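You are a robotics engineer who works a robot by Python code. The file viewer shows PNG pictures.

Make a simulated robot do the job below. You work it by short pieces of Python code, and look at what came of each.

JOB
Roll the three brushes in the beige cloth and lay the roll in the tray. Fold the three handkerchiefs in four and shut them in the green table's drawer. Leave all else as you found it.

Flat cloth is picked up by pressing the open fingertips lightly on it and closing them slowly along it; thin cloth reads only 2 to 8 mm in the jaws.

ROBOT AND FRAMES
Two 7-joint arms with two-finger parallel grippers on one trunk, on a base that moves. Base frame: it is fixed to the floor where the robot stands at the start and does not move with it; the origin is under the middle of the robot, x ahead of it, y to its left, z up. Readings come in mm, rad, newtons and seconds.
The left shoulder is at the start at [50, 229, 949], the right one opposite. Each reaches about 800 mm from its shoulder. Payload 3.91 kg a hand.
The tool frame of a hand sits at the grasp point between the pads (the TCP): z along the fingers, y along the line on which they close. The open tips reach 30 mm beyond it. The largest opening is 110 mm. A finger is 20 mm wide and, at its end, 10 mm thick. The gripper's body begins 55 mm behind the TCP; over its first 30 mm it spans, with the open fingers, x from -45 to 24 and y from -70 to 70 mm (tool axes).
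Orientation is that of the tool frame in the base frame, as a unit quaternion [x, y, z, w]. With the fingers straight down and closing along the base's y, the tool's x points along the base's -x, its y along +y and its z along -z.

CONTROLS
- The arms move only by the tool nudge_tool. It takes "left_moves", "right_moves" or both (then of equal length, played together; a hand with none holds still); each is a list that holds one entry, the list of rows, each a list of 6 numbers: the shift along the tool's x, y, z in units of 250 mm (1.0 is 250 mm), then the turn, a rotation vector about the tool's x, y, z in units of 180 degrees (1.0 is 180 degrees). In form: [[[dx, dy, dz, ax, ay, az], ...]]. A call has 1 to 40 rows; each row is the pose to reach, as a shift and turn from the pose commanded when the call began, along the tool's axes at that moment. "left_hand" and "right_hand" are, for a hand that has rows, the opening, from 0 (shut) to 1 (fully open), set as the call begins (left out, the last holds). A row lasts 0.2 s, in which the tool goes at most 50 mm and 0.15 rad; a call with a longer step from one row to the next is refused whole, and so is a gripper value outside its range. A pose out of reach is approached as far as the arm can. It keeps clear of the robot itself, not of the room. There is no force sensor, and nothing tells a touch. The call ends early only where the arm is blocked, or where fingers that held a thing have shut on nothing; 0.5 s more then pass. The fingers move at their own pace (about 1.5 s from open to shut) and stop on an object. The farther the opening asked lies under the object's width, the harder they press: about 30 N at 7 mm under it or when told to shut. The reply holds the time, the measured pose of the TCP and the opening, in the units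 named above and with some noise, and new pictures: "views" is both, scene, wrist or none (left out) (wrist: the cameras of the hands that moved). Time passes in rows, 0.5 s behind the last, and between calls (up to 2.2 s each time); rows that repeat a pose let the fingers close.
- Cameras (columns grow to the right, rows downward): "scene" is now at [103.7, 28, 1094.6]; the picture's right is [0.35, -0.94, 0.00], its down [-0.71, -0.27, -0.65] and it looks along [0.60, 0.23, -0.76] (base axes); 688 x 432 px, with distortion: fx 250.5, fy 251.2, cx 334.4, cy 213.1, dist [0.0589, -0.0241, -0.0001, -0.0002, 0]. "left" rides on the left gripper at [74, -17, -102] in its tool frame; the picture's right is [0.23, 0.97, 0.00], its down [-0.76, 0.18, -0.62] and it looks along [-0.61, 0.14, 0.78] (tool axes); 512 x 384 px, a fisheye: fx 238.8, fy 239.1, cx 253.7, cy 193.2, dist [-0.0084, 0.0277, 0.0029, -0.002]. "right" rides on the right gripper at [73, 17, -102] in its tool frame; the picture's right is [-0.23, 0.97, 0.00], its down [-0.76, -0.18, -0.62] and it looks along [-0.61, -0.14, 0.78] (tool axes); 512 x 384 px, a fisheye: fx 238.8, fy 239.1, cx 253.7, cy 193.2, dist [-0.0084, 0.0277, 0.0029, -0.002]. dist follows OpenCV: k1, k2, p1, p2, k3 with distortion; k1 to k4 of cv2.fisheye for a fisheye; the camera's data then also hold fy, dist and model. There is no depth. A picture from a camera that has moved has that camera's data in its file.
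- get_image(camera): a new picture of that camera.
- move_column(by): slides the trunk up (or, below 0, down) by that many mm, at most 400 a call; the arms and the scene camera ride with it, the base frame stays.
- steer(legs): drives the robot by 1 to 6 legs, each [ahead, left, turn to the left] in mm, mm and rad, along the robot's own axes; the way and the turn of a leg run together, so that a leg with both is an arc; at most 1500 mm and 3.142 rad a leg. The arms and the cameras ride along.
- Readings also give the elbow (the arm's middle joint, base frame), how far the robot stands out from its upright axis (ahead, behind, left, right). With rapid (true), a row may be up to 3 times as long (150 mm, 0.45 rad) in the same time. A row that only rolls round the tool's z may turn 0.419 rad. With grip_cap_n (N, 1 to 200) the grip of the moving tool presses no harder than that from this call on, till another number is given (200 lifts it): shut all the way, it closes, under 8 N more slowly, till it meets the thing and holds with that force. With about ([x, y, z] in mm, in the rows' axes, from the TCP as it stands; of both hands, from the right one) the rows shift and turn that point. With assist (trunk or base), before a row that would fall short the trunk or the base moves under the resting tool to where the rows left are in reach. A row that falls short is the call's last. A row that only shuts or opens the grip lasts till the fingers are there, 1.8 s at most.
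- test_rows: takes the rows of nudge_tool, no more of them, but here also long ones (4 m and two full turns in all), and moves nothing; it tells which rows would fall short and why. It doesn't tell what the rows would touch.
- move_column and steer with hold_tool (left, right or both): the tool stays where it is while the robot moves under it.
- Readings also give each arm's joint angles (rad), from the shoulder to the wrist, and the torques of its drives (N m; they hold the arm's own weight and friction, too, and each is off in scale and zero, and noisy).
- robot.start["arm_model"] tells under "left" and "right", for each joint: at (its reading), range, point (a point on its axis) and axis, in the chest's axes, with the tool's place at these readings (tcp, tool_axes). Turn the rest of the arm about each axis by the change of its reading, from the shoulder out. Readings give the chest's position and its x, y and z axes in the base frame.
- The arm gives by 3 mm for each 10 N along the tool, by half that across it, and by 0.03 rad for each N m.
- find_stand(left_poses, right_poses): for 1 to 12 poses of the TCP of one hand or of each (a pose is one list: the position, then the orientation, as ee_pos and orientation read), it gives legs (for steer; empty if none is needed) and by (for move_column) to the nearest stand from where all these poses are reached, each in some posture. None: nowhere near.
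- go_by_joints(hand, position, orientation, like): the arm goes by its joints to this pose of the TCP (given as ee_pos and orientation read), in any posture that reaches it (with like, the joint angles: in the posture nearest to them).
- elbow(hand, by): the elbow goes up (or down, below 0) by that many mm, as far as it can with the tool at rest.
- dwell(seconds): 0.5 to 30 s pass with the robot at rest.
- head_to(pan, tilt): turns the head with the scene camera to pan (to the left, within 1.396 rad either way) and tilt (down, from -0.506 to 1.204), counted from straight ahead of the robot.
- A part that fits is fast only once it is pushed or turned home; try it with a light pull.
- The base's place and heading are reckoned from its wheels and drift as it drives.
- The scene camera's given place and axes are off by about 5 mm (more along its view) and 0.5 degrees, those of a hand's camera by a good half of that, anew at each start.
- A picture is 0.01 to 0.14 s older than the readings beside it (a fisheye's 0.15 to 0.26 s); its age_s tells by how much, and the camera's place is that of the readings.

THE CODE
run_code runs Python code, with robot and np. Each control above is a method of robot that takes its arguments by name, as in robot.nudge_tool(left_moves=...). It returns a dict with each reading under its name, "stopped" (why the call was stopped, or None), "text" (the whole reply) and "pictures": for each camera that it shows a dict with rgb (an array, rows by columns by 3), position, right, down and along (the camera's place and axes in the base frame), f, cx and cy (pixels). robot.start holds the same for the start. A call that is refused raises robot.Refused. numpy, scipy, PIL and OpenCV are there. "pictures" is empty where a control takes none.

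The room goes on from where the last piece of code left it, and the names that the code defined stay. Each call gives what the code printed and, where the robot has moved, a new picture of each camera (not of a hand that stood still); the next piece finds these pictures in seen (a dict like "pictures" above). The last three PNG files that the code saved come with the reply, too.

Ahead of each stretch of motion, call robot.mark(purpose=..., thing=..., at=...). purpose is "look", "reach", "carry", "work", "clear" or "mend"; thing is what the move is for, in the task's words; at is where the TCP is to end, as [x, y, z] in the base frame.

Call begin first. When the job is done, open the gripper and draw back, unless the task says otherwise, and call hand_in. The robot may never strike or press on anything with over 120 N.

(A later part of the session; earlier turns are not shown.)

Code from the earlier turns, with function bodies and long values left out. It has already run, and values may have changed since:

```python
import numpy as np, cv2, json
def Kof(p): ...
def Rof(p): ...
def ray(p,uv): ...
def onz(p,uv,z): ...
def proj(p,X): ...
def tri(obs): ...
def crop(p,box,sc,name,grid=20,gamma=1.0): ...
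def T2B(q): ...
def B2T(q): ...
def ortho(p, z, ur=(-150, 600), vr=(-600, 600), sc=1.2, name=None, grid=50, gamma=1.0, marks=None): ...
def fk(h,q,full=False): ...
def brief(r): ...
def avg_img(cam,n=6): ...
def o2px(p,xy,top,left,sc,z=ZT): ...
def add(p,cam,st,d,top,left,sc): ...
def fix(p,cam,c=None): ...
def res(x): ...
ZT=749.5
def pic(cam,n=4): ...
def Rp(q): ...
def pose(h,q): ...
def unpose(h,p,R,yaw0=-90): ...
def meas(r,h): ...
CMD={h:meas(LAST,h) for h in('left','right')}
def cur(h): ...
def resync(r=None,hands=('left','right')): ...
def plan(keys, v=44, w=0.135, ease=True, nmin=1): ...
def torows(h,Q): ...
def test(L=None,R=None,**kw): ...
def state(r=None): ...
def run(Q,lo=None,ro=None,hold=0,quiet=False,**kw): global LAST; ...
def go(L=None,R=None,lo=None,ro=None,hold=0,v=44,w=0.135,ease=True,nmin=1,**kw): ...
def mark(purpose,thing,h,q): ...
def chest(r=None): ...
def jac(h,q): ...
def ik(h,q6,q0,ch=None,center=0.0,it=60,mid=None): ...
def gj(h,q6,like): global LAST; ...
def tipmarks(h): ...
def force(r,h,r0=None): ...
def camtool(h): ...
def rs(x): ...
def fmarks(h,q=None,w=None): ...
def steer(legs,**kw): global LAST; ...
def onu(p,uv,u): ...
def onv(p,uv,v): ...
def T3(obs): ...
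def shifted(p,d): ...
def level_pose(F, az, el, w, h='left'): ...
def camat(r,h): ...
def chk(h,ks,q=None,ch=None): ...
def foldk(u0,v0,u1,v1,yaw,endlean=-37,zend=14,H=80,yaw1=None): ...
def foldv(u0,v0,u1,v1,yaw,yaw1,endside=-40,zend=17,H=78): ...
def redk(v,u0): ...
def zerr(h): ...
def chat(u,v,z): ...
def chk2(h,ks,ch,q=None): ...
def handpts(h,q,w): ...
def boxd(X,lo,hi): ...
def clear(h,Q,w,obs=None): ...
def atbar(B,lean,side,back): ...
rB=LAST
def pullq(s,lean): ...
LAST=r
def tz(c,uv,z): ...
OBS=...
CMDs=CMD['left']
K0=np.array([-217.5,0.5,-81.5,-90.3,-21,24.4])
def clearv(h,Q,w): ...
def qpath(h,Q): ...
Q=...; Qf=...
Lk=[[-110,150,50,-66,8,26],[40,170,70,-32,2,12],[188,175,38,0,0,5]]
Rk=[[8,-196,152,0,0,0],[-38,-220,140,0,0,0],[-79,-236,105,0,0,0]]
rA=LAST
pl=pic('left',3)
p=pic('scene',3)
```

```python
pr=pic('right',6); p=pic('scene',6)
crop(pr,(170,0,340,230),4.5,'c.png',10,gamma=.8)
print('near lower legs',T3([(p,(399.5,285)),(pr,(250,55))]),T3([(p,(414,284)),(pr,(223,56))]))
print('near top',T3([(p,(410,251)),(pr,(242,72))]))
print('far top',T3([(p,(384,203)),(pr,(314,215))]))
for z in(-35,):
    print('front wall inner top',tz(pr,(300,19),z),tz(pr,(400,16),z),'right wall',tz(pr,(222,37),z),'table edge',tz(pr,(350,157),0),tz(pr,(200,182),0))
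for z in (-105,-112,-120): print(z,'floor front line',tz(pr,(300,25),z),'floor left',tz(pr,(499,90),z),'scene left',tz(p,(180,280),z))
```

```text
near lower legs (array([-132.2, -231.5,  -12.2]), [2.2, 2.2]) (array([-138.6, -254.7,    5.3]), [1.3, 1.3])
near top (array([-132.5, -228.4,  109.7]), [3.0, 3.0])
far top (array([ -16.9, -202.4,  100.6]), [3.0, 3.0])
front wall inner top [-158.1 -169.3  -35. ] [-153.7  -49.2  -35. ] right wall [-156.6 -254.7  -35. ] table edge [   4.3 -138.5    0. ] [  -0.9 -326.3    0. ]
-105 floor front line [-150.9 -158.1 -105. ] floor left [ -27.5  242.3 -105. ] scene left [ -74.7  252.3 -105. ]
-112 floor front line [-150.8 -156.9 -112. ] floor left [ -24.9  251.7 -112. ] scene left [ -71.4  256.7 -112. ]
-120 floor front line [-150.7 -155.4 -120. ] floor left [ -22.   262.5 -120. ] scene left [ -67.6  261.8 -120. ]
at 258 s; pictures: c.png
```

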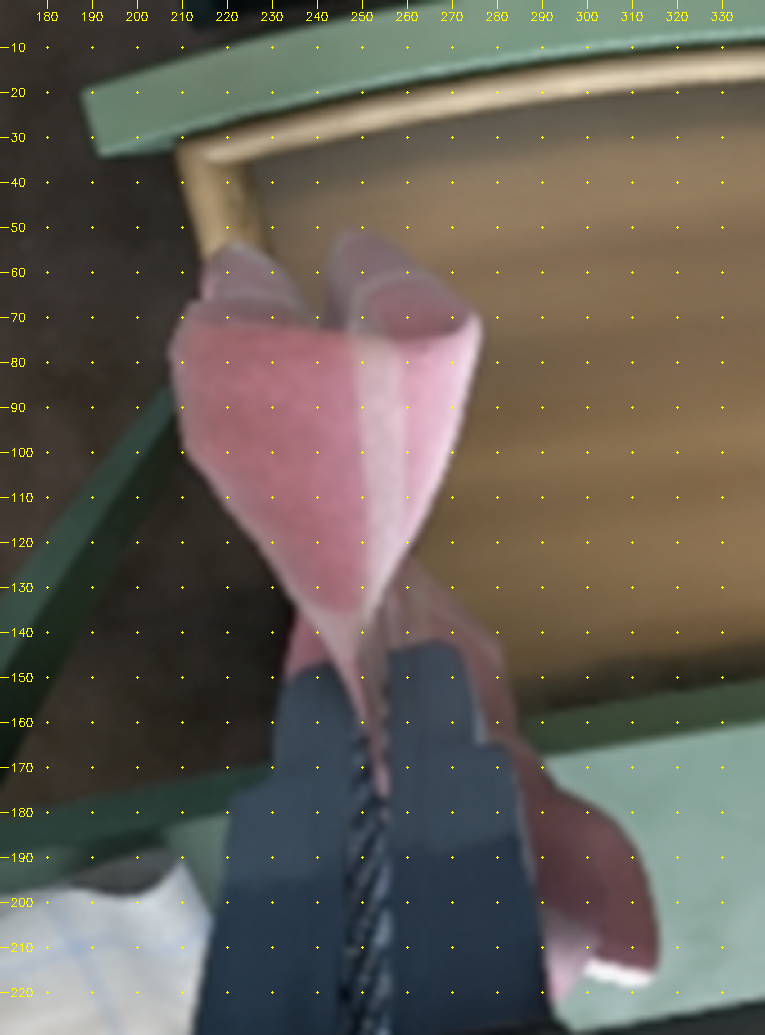

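```python
Rk=[[-79,-221,60,0,0,0],[-79,-220,14,0,0,0],[-79,-213,-10,0,0,1],[-79,-194,-27,0,0,5],[-79,-167,-48,0,0,12],[-79,-140,-75,0,0,20],[-79,-117,-96,0,0,25]]
Lk=[[191,172,z,-1,0,5] for z in (30,22,16,12,7,2,-1.5)]
mark('carry','red handkerchief','right',Rk[-1])
go(L=Lk,R=Rk,v=24)
print(force(LAST,'left',rA).round(1))
pr=pic('right',3); p=pic('scene',3); pl=pic('left',2)
ortho(pr,ZT-108,ur=(-180,30),vr=(-280,-40),sc=4,name='o2.png',grid=20,marks=fmarks('right'))
```

```text
L [191.8 172.1  -0.8  -0.9   0.3   4.9] err [0.8 0.1 0.7] open 37.6 q [ 1.47  0.35 -1.78  0.52  1.82 -1.36  0.13]
R [ -79.5 -117.1  -96.    -0.2    0.1   25. ] err [-0.5 -0.1  0. ] open 3.0 q [ 1.27 -0.02 -1.9   1.44 -1.84  1.66 -1.58]
t 261.2 stopped None chest z 1058.9
[-0.3  0.3  2.9]
at 261 s; pictures: scene, right, left, o2.png
```

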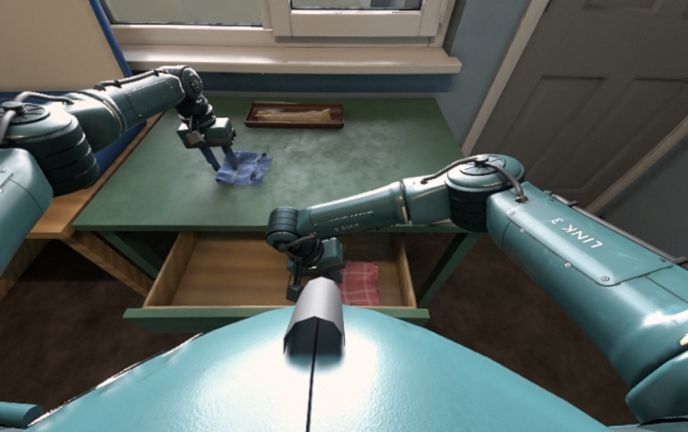

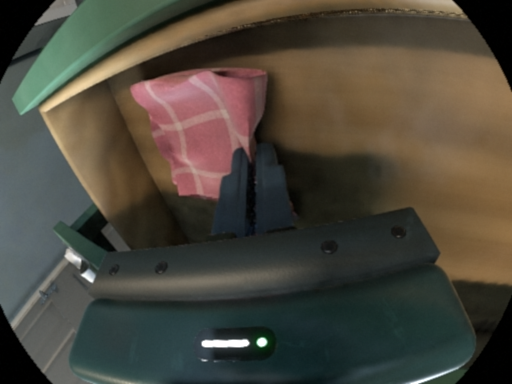

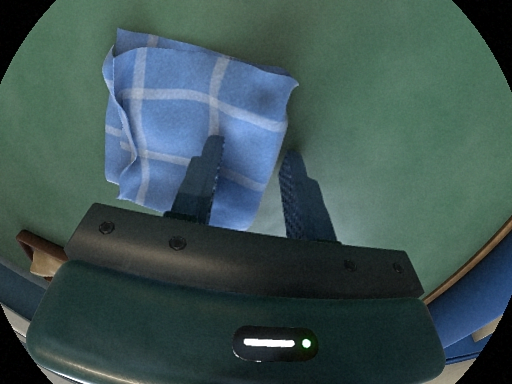

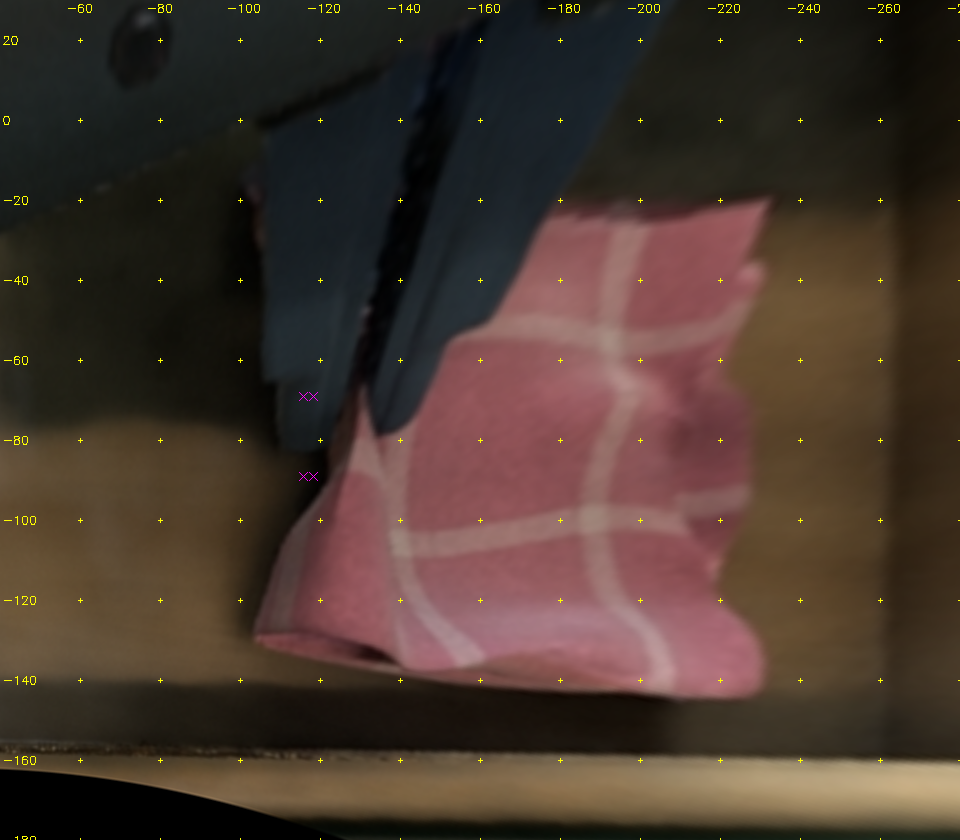

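```python
mark('clear','red handkerchief','right',[-79,-78,-40,0,0,18])
go(L=[[191,172,-3.2,-1,0,5]],R=[[-79,-117,-96,0,0,25]],ro=20,ease=False,hold=1,quiet=True)
print(zerr('left'),force(LAST,'left',rA).round(1))
Rk=[[-79,-92,-90,0,0,25],[-79,-76,-55,0,0,21],[-76,-95,20,0,0,10]]
Lk=[[191,166,-3.2,-1,0,5],[191,160,-3.2,-1,0,5],[191,159,-3.2,-1,0,5]]
go(L=Lk,R=Rk,lo=0,v=26,grip_cap_n=15)
pr=pic('right',3); p=pic('scene',3); pl=pic('left',3)
ortho(pr,ZT-108,ur=(-180,30),vr=(-280,-40),sc=4,name='o2.png',grid=20)
crop(pl,(80,10,340,260),3.5,'c.png',0)
```

```text
[ 0.8 -0.   2.3] [-1.   0.3  6.6]
L [192.6 159.2  -1.4  -0.8   0.1   5.2] err [1.6 0.2 1.8] open 10.2 q [ 1.46  0.34 -1.77  0.53  1.81 -1.35  0.15]
R [-76.2 -95.7  19.7  -0.   -0.1   9.8] err [-0.2 -0.7 -0.3] open 20.1 q [ 1.44  0.16 -1.66  1.74 -1.72  1.66 -1.55]
t 263.8 stopped None chest z 1058.9
at 264 s; pictures: scene, right, left, o2.png, c.png
```

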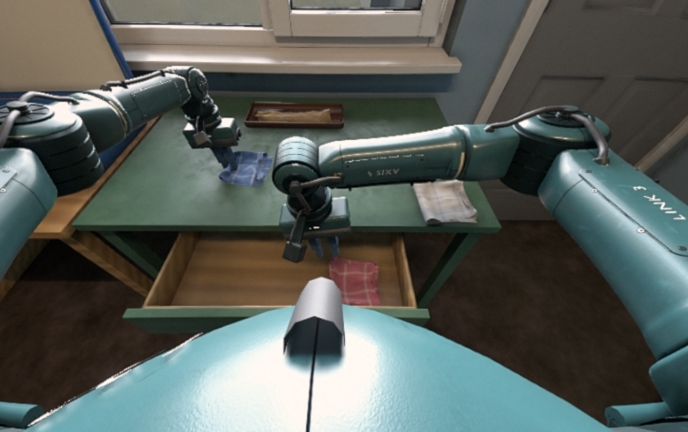

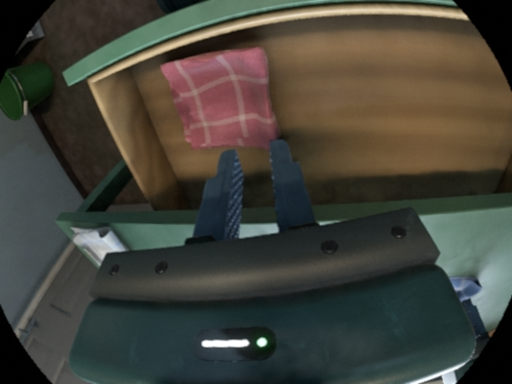

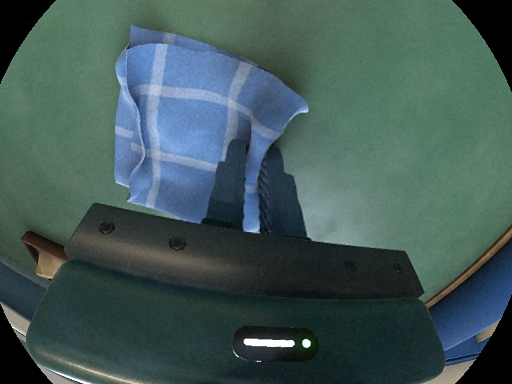

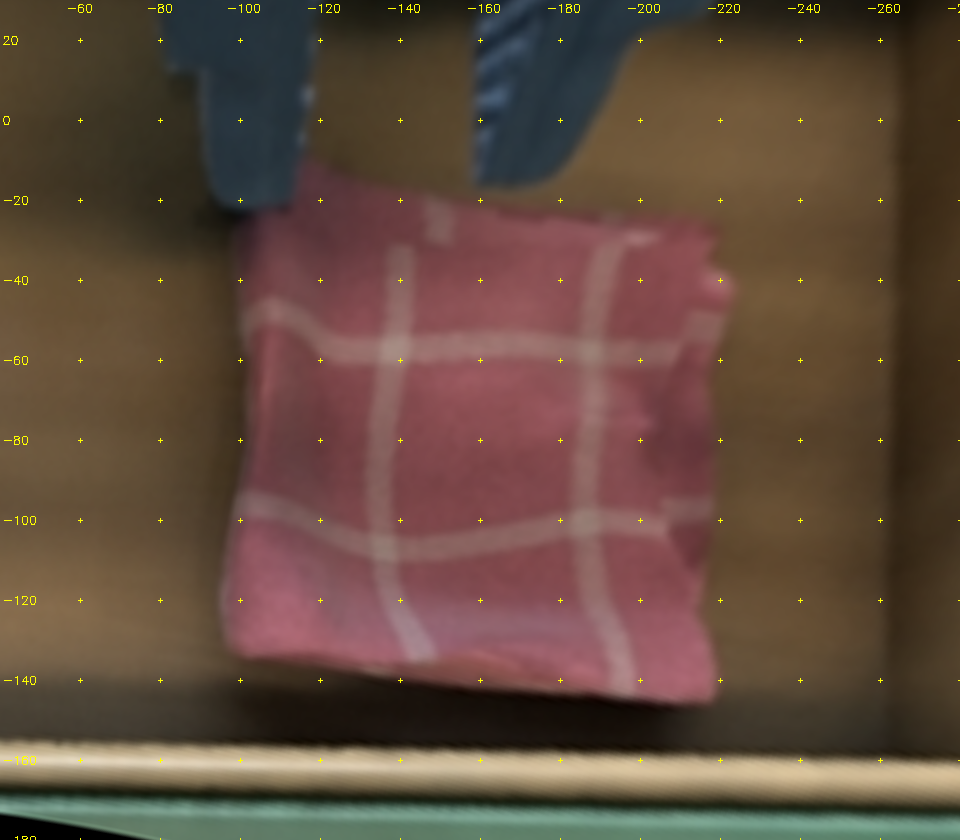

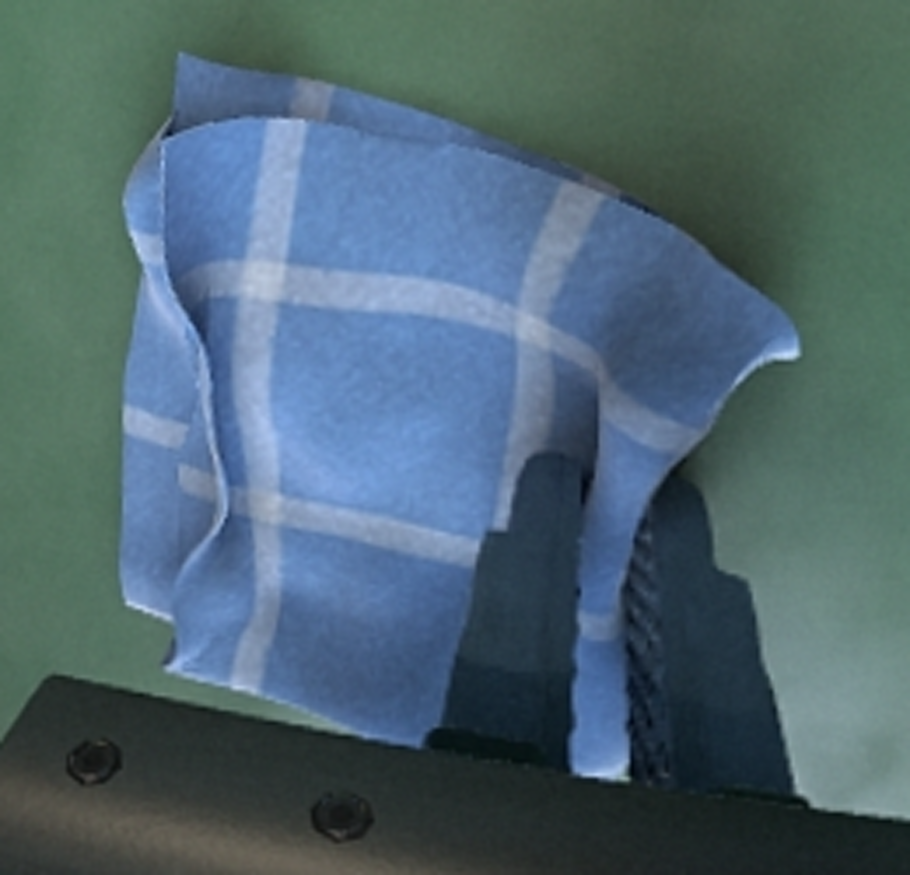

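```python
Lk=[[191,156,14,-1,0,4],[190,146,55,-1,0,2],[184,128,112,0,0,0],[165,128,150,0,0,0]]
Rk=[[-55,-135,48,0,0,6],[-5,-210,66,0,0,5],[50,-290,56,0,0,5],[75,-324,36,0,0,5]]
mark('carry','blue handkerchief','left',Lk[-1])
go(L=Lk,R=Rk,lo=0,ro=38,v=36,grip_cap_n=30)
rA=LAST
pr=pic('right',3); p=pic('scene',3); pl=pic('left',3)
ortho(pr,ZT+8,ur=(-20,170),vr=(-460,-270),sc=4,name='o2.png',grid=20,marks=fmarks('right'))
crop(p,(160,60,300,210),6,'c.png',0)
```

```text
L [165.4 128.8 150.1  -0.2   0.1   0.1] err [0.4 0.8 0.1] open 3.3 q [ 1.78  0.43 -1.83  0.91  1.83 -1.56  0.45]
R [  74.4 -325.2   35.2   -0.1   -0.1    5.1] err [-0.6 -1.2 -0.8] open 38.0 q [ 1.47  0.69 -1.59  1.49 -1.7   1.54 -2.33]
t 266.2 stopped None chest z 1059.8
at 267 s; pictures: scene, right, left, o2.png, c.png
```

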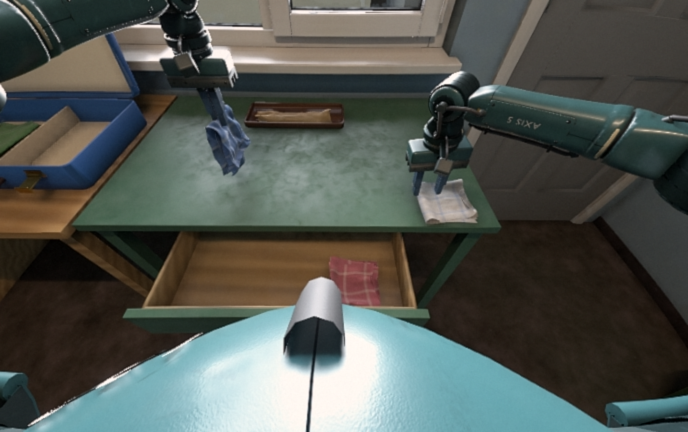

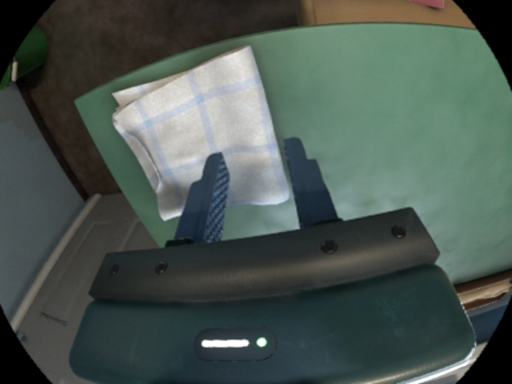

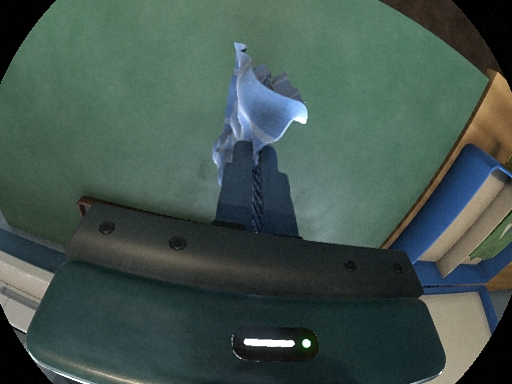

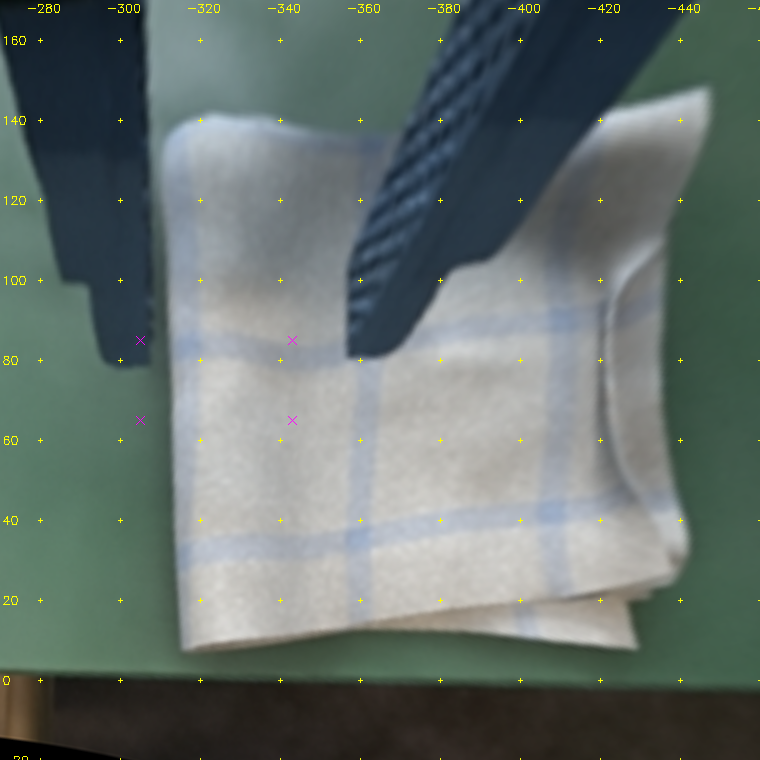

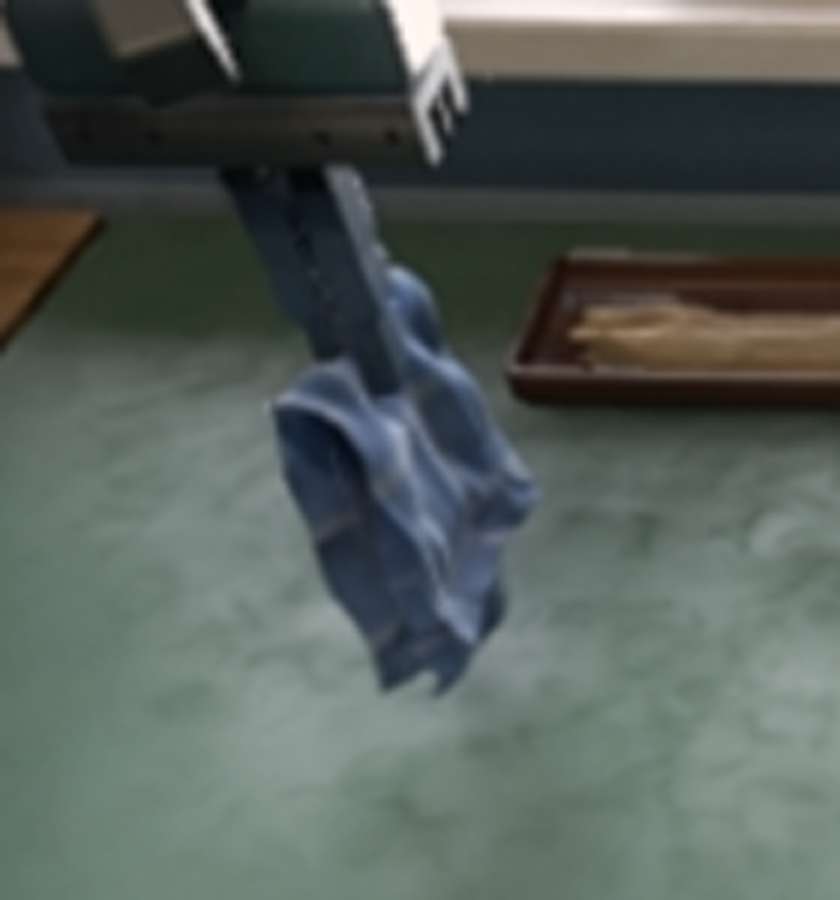

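```python
Lk=[[60,100,150,0,0,0],[-40,78,138,0,0,0],[-79,72,110,0,0,0]]
Rk=[[76,-327,24,1,0,5],[76,-327,11,1,0,5],[76,-327,0,1,0,5]]
mark('carry','blue handkerchief','left',Lk[-1])
test(L=Lk,R=Rk)
go(L=Lk,R=Rk,v=32)
print(force(LAST,'right',rA).round(1))
p=pic('scene',5); pl=pic('left',5)
crop(p,(170,170,290,320),6,'c.png',10,gamma=.8)
crop(pl,(170,10,350,230),4,'c2.png',10,gamma=.8)
```

```text
8 rows: every row is in reach
L [-78.7  72.7 109.4  -0.3   0.    0.2] err [ 0.3  0.7 -0.6] open 3.3 q [ 1.92  0.84 -1.9   2.15  1.73 -1.39  1.26]
R [  76.  -327.     2.7    1.    -0.3    4.9] err [-0.  -0.   2.7] open 38.0 q [ 1.42  0.68 -1.61  1.46 -1.74  1.48 -2.36]
t 269.5 stopped None chest z 1059.4
[-1.5 -0.4  5.6]
at 270 s; pictures: scene, right, left, c.png, c2.png
```

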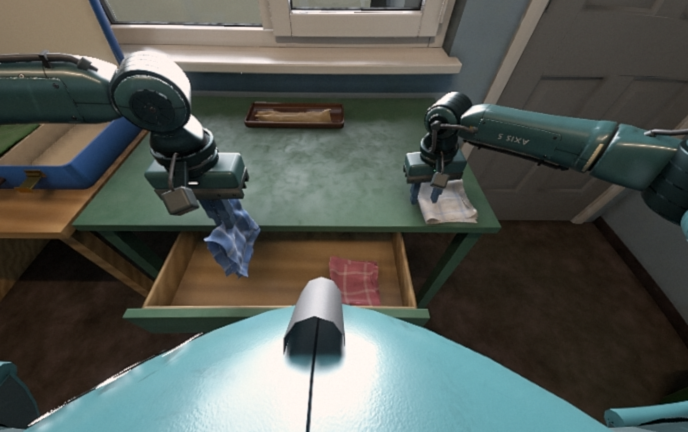

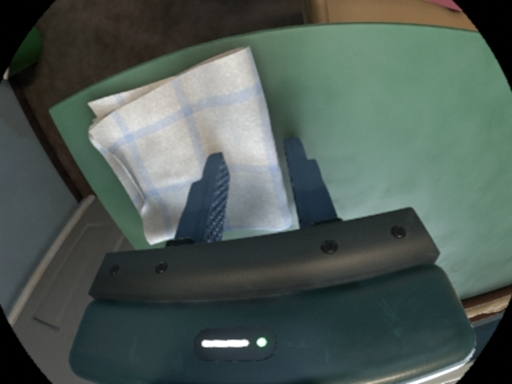

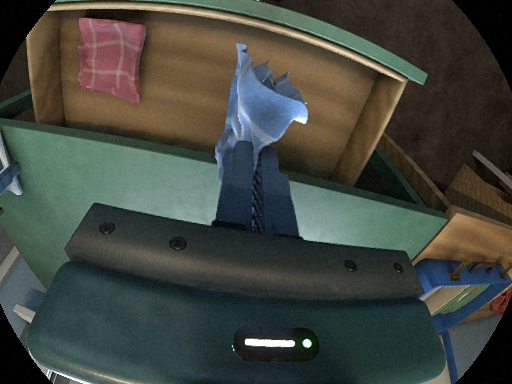

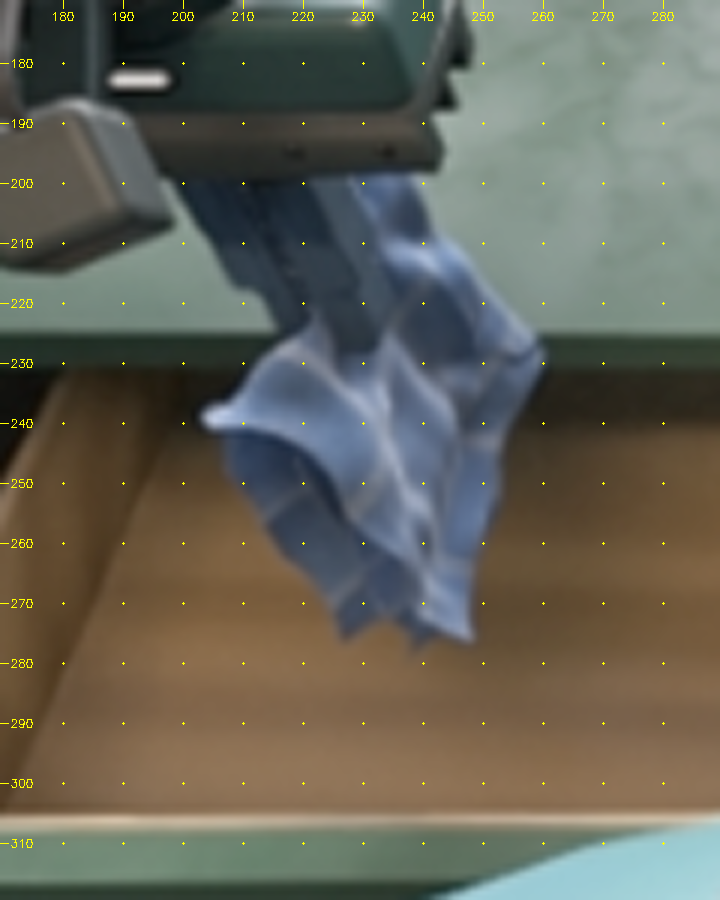

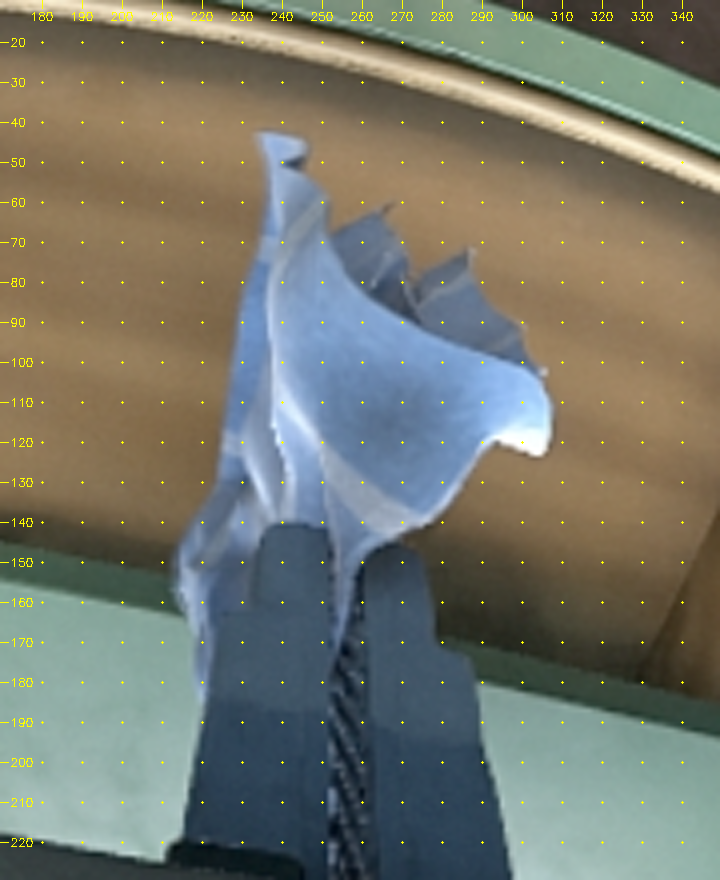

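```python
state()
p=pic('scene',4); pl=pic('left',4)
print('top flap near corner',T3([(p,(248,276)),(pl,(234,43))]))
print('mid corner',T3([(p,(238,278)),(pl,(267,61))]))
print('bottom corner',T3([(p,(226.5,276)),(pl,(287,72))]))
print('spine near',T3([(p,(203.5,239)),(pl,(305,120))]))
print('far lower',T3([(p,(260,228)),(pl,(214,155))]))
print('front wall',tz(pl,(250,27),-35),tz(pl,(330,51),-35),'table edge',tz(pl,(300,180),0),tz(pl,(190,160),0),'left wall floor',tz(pl,(350,135),-113),'red',tz(pl,(145,30),-105),tz(pl,(138,100),-105))
Rk=None
Lk=[[-79,70,60,0,0,0],[-79,70,14,0,0,0],[-79,74,-10,0,0,0],[-79,92,-27,0,0,2],[-79,118,-48,0,0,6],[-79,143,-75,0,0,10],[-79,164,-97,0,0,12],[-79,186,-90,0,0,10],[-79,196,-50,0,0,6],[-79,190,20,0,0,0]]
clear('left',plan({'left':Lk},v=10)['left'],20); test(L=Lk); chk('left',Lk);
```

```text
L [-78.7  72.7 109.4  -0.3   0.    0.2] err [ 0.3  0.7 -0.6] open 3.3 q [ 1.92  0.84 -1.9   2.15  1.73 -1.39  1.26]
R [  76.  -327.     2.7    1.    -0.3    4.9] err [-0.  -0.   2.7] open 38.0 q [ 1.42  0.68 -1.61  1.46 -1.74  1.48 -2.36]
t 269.5 stopped None chest z 1059.4
top flap near corner (array([-140.4,   43.7,   44.8]), [0.3, 0.3])
mid corner (array([-127.8,   74.1,   10.3]), [0.2, 0.2])
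bottom corner (array([-122.7,   95.7,   10.2]), [0.8, 0.8])
spine near (array([-117.6,   92.8,  127.7]), [2.2, 2.2])
far lower (array([-34.1,  43.9,  40.1]), [0.0, 0.0])
front wall [-156.7   50.9  -35. ] [-154.9  142.5  -35. ] table edge [  0.7 150.1   0. ] [ 2.1 13.6  0. ] left wall floor [ -37.   248.5 -113. ] red [-135.  -97. -105.] [ -25.4 -101.4 -105. ]
{'fing/wl': 20, 'fing/floor': 8, 'body/top': 33, 'body/panel': 50, 'body/wl': 3, 'cam/panel': 41, 'wrist/top': 53}
11 rows: every row is in reach
l [-79, 70, 60, 0, 0, 0] [ 1.82  0.81 -1.97  2.15  1.6  -1.3   1.3 ] 0.0 0.0 [-175.  344. 1108.] margin 0.36
l [-79, 70, 14, 0, 0, 0] [ 1.73  0.79 -2.03  2.12  1.48 -1.22  1.33] 0.0 0.0 [-167.  338. 1086.] margin 0.39
l [-79, 74, -10, 0, 0, 0] [ 1.68  0.78 -2.06  2.1   1.43 -1.18  1.33] 0.0 0.0 [-165.  337. 1075.] margin 0.42
l [-79, 92, -27, 0, 0, 2] [ 1.65  0.86 -2.08  2.09  1.39 -1.12  1.26] 0.0 0.0 [-180.  354. 1066.] margin 0.42
l [-79, 118, -48, 0, 0, 6] [ 1.6   0.97 -2.11  2.06  1.38 -1.02  1.12] 0.0 0.0 [-206.  377. 1055.] margin 0.45
l [-79, 143, -75, 0, 0, 10] [ 1.54  1.05 -2.13  2.    1.4  -0.9   0.96] 0.0 0.0 [-228.  392. 1044.] margin 0.43
l [-79, 164, -97, 0, 0, 12] [ 1.49  1.09 -2.15  1.93  1.44 -0.82  0.84] 0.0 0.0 [-240.  398. 1036.] margin 0.42
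l [-79, 186, -90, 0, 0, 10] [ 1.53  1.14 -2.16  1.93  1.44 -0.87  0.8 ] 0.0 0.0 [-251.  405. 1042.] margin 0.41
l [-79, 196, -50, 0, 0, 6] [ 1.63  1.18 -2.14  2.02  1.43 -1.02  0.84] 0.0 0.0 [-263.  412. 1057.] margin 0.42
l [-79, 190, 20, 0, 0, 0] [ 1.79  1.17 -2.08  2.13  1.48 -1.27  0.95] 0.0 0.0 [-262.  410. 1080.] margin 0.39
at 270 s; pictures: scene
```

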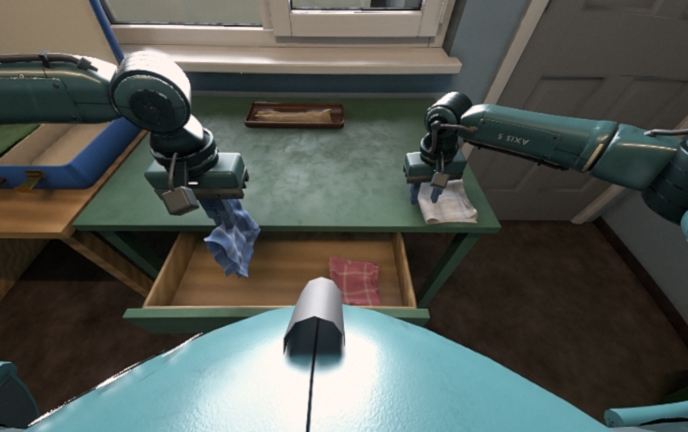

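```python
Lk=[[-78,70,60,0,0,0],[-78,68,14,0,0,0],[-78,72,-10,0,0,0],[-78,90,-27,0,0,1],[-78,116,-48,0,0,3],[-78,141,-75,0,0,6],[-78,160,-97,0,0,8]]
QL=plan({'left':Lk},v=24)['left']; clear('left',QL,4)
q0=cur('right'); QR=np.array([q0+np.array([0,-13*min(1,(i+1)/3),0,0,0,0]) for i in range(len(QL))])
mark('carry','blue handkerchief','left',Lk[-1])
run({'left':QL,'right':QR},ro=0,grip_cap_n=22)
pl=pic('left',3); pr=pic('right',3); p=pic('scene',3)
ortho(pl,ZT-106,ur=(-180,30),vr=(10,260),sc=4,name='o1.png',grid=20,marks=fmarks('left'),gamma=.8)
crop(pr,(60,20,350,260),3.5,'c.png',0)
```

```text
{'fing/wl': 53, 'fing/floor': 10, 'body/top': 32, 'body/panel': 51, 'body/wl': 8, 'cam/panel': 42, 'wrist/top': 56}
L [-77.1 160.6 -96.8  -0.    0.1   7.8] err [0.9 0.6 0.2] open 2.6 q [ 1.48  1.04 -2.12  1.94  1.36 -0.9   0.94]
R [  76.  -339.5    2.2    1.    -0.4    4.7] err [-0.   0.5  2.2] open 10.6 q [ 1.41  0.7  -1.61  1.46 -1.74  1.47 -2.38]
t 273.1 stopped None chest z 1061.0
at 273 s; pictures: scene, right, left, o1.png, c.png
```

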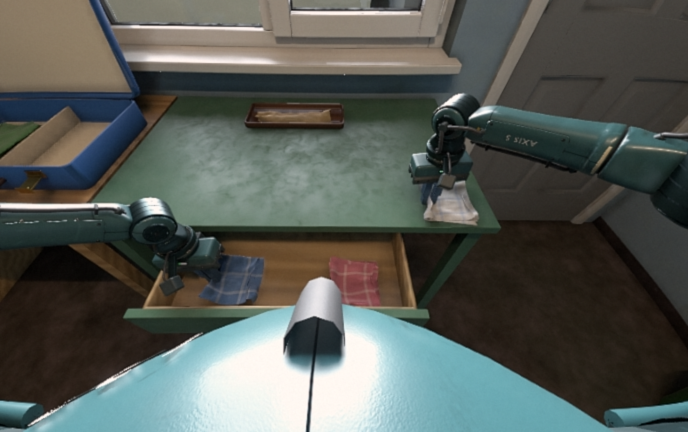

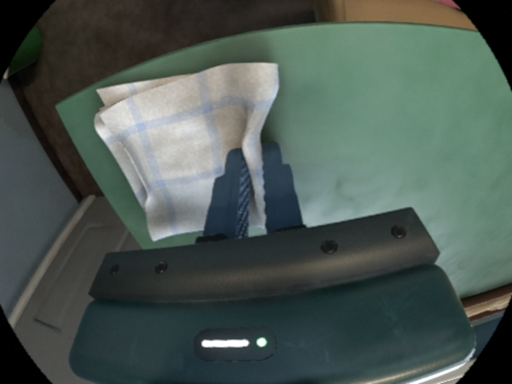

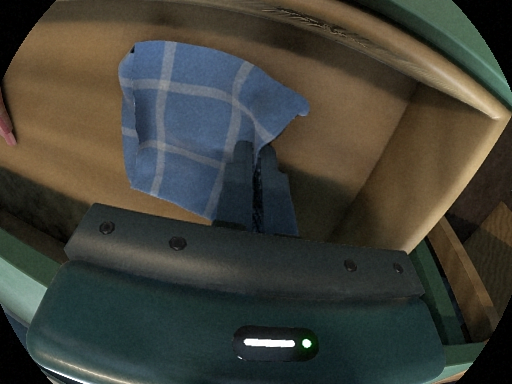

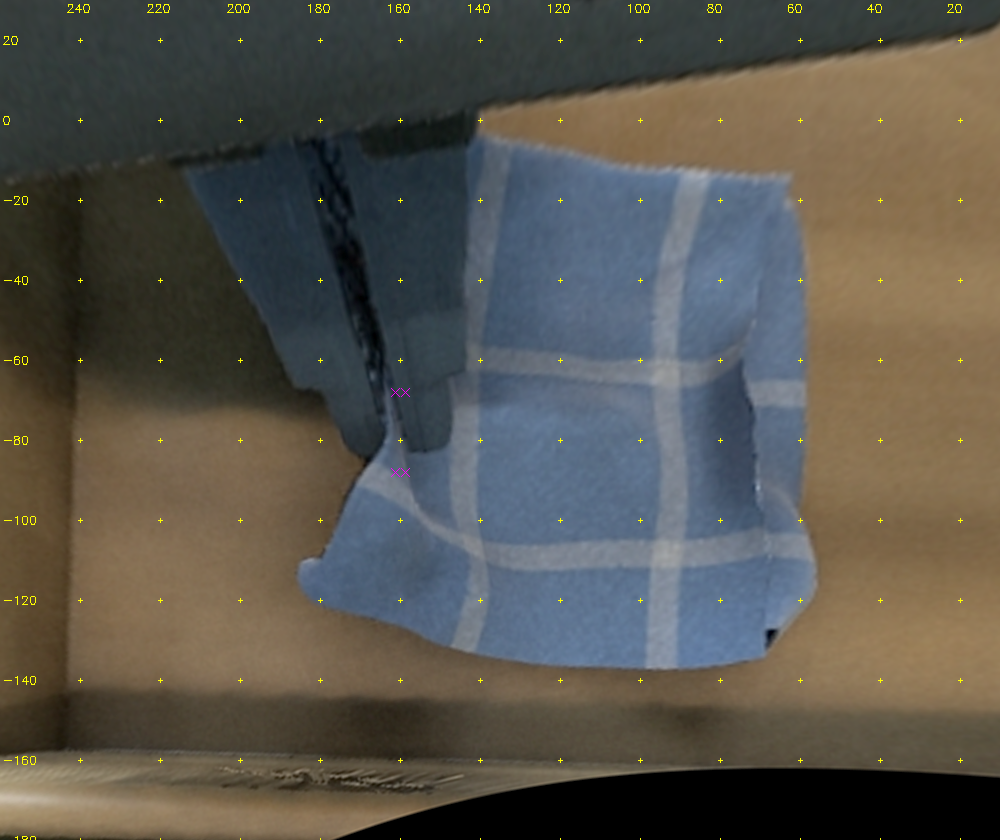

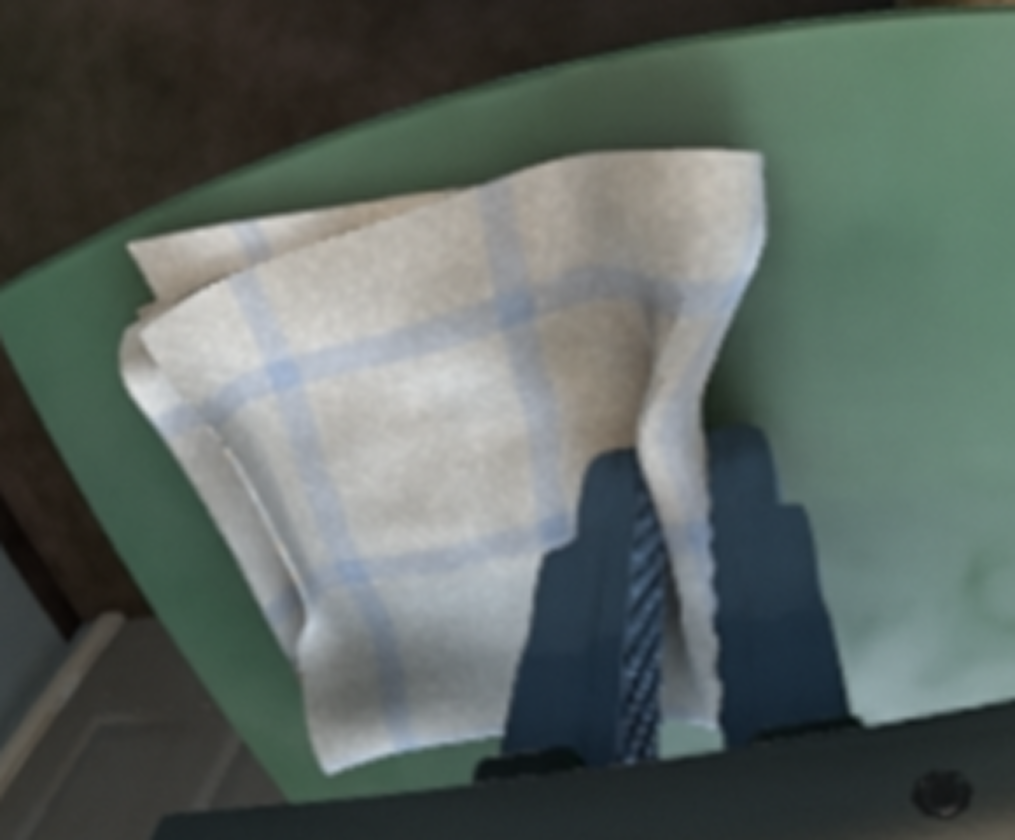

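```python
Lk=[[-78,176,-88,0,0,6],[-78,186,-52,0,0,3],[-82,195,15,-4,0,4],[-130,240,50,-40,3,22]]
QL=plan({'left':Lk},v=26)['left']; QL=np.vstack([[cur('left')]*2,QL]); clear('left',QL,22)
Rk=[[76,-343,14,1,0,4],[75,-352,55,1,0,2],[70,-368,112,0,0,0],[52,-360,152,0,0,0]]
QR=plan({'right':Rk},v=26,nmin=len(QL))['right']; print(len(QL),len(QR))
mark('carry','white handkerchief','right',Rk[-1])
run({'left':QL,'right':QR},lo=22,ro=0,grip_cap_n=30)
pl=pic('left',3); pr=pic('right',3); p=pic('scene',3)
ortho(pl,ZT-106,ur=(-180,30),vr=(10,260),sc=4,name='o1.png',grid=20,gamma=.8)
crop(p,(390,100,520,250),6,'c.png',0)
crop(p,(180,235,410,315),5,'c2.png',0,gamma=.8)
```

```text
{'fing/wl': 35, 'fing/floor': 8, 'body/top': 32, 'body/panel': 51, 'body/wl': 8, 'cam/panel': 42, 'wrist/top': 56}
14 14
L [-129.4  241.2   49.9  -40.1    3.    22.3] err [ 0.6  1.2 -0.1] open 21.8 q [ 1.82  1.62 -2.02  2.08  1.85 -1.29 -0.3 ]
R [  51.5 -360.7  151.8    0.1   -0.3    0.2] err [-0.5 -0.7 -0.2] open 9.2 q [ 1.63  0.85 -1.46  1.6  -1.53  1.73 -2.4 ]
t 276.5 stopped None chest z 1059.8
at 277 s; pictures: scene, right, left, o1.png, c.png, c2.png
```

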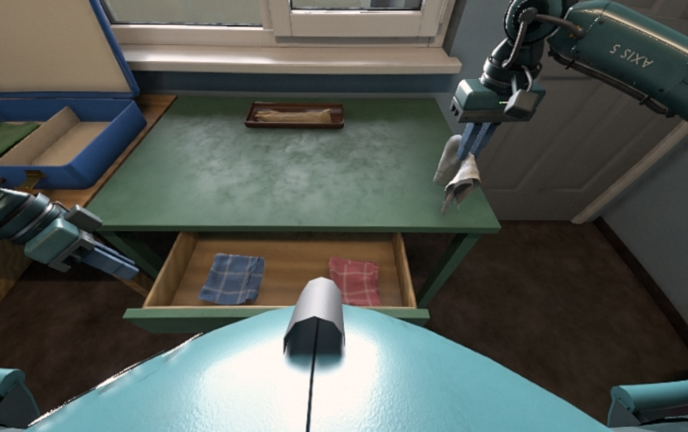

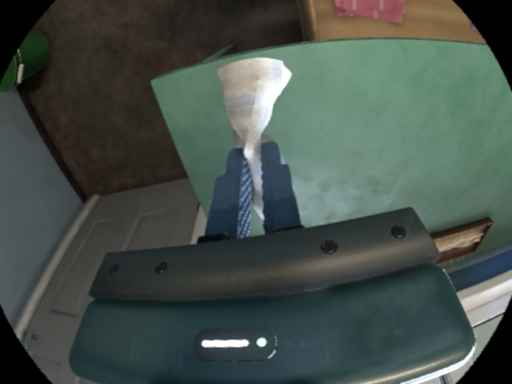

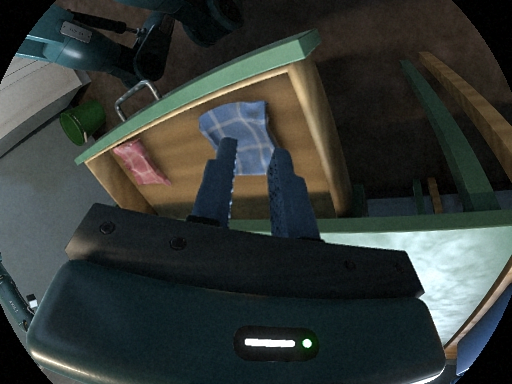

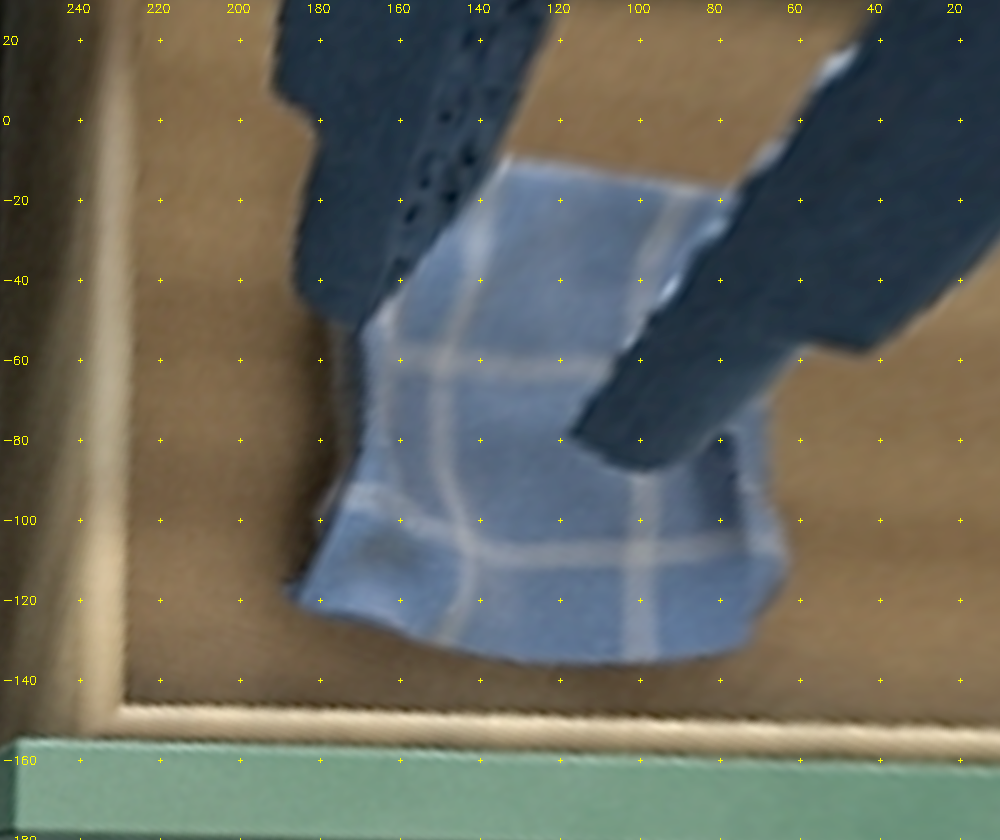

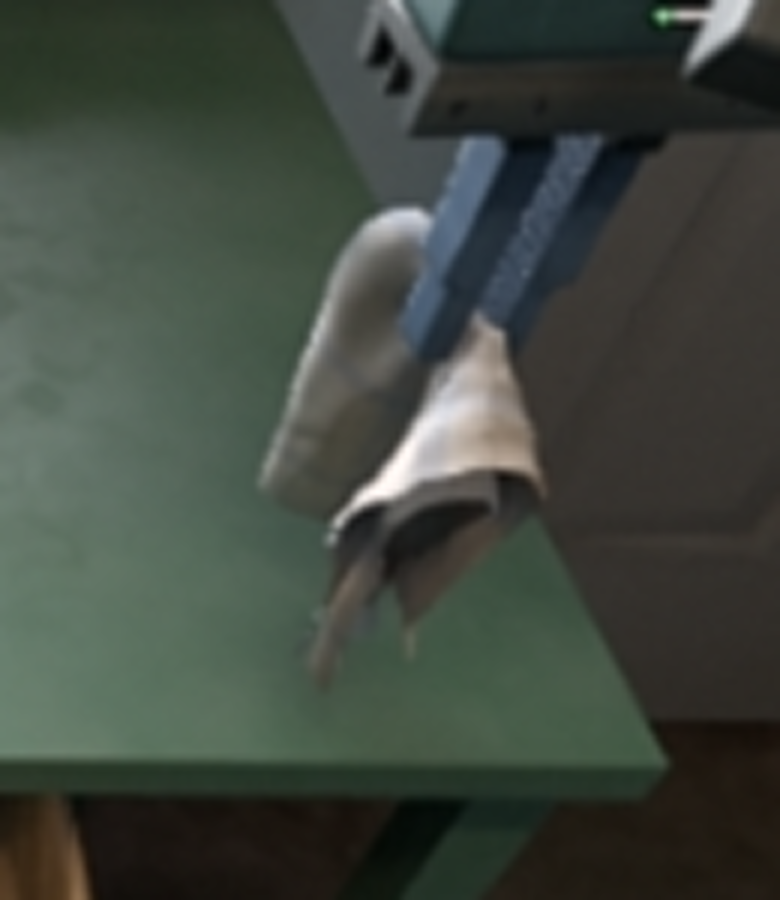

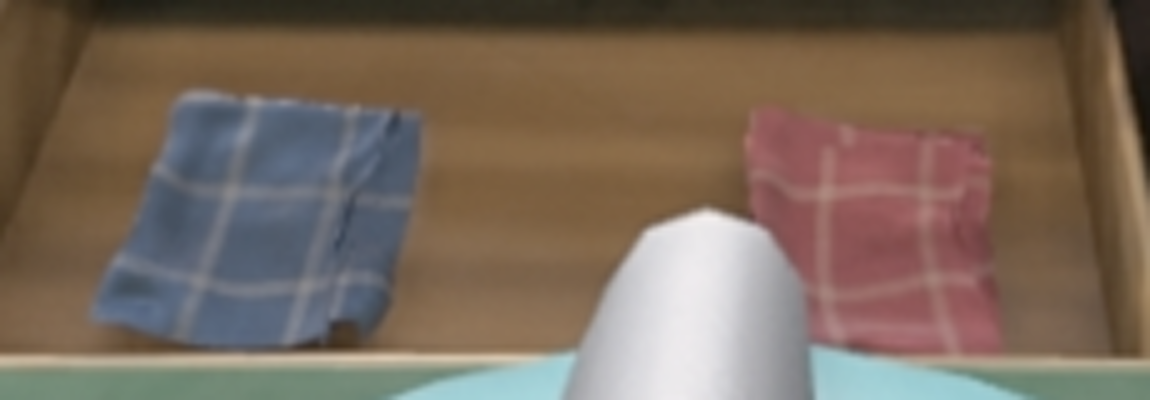

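```python
Rk1=[[-10,-250,150,0,0,0],[-62,-130,136,0,0,0],[-78,-70,110,0,0,0]]
Rk2=[[-78,-70,60,0,0,0],[-78,-70,14,0,0,0],[-78,-66,-10,0,0,0],[-78,-50,-27,0,0,2],[-78,-27,-48,0,0,5],[-78,-4,-75,0,0,9],[-78,14,-97,0,0,12]]
Rk3=[[-78,32,-88,0,0,10],[-78,40,-52,0,0,5],[-76,25,20,0,0,0]]
test(R=Rk1+Rk2+Rk3); chk('right',Rk1+Rk2[-1:]+Rk3); clear('right',plan({'right':Rk1+Rk2+Rk3},v=12)['right'],24)
mark('carry','white handkerchief','right',Rk2[-1])
go(R=Rk1,v=32)
p=pic('scene',5); pr=pic('right',5)
crop(p,(270,170,390,320),6,'c.png',10,gamma=.8)
crop(pr,(170,10,350,230),4,'c2.png',10,gamma=.8)
```

```text
18 rows: every row is in reach
r [-10, -250, 150, 0, 0, 0] [ 1.63  0.7  -1.45  1.85 -1.48  1.71 -1.99] 0.0 0.0 [-149. -513. 1077.] margin 0.29
r [-62, -130, 136, 0, 0, 0] [ 1.62  0.39 -1.47  1.88 -1.49  1.67 -1.64] 0.0 0.0 [-104. -426. 1077.] margin 0.34
r [-78, -70, 110, 0, 0, 0] [ 1.59  0.2  -1.52  1.8  -1.54  1.62 -1.54] 0.0 0.0 [ -90. -370. 1066.] margin 0.39
r [-78, 14, -97, 0, 0, 12] [ 1.26 -0.28 -1.87  1.13 -1.78  1.47 -1.65] 0.0 0.0 [-121. -222.  964.] margin 0.12
r [-78, 32, -88, 0, 0, 10] [ 1.26 -0.31 -1.84  1.1  -1.78  1.46 -1.66] 0.0 0.0 [-123. -214.  967.] margin 0.09
r [-78, 40, -52, 0, 0, 5] [ 1.32 -0.25 -1.77  1.23 -1.76  1.45 -1.62] 0.0 0.0 [-111. -232.  984.] margin 0.15
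r [-76, 25, 20, 0, 0, 0] [ 1.44 -0.11 -1.65  1.46 -1.7   1.49 -1.57] 0.0 0.0 [ -94. -274. 1017.] margin 0.29
{'fing/floor': 10, 'body/top': 32, 'body/panel': 51, 'cam/panel': 37, 'wrist/top': 55}
L [-129.2  241.1   49.7  -40.1    3.    22.1] err [ 0.8  1.1 -0.3] open 21.8 q [ 1.83  1.62 -2.01  2.08  1.85 -1.29 -0.3 ]
R [-78.6 -70.2 109.6   0.3  -0.2  -0.2] err [-0.6 -0.2 -0.4] open 9.2 q [ 1.59  0.21 -1.52  1.81 -1.54  1.62 -1.55]
t 279.9 stopped None chest z 1058.0
at 281 s; pictures: scene, right, c.png, c2.png
```

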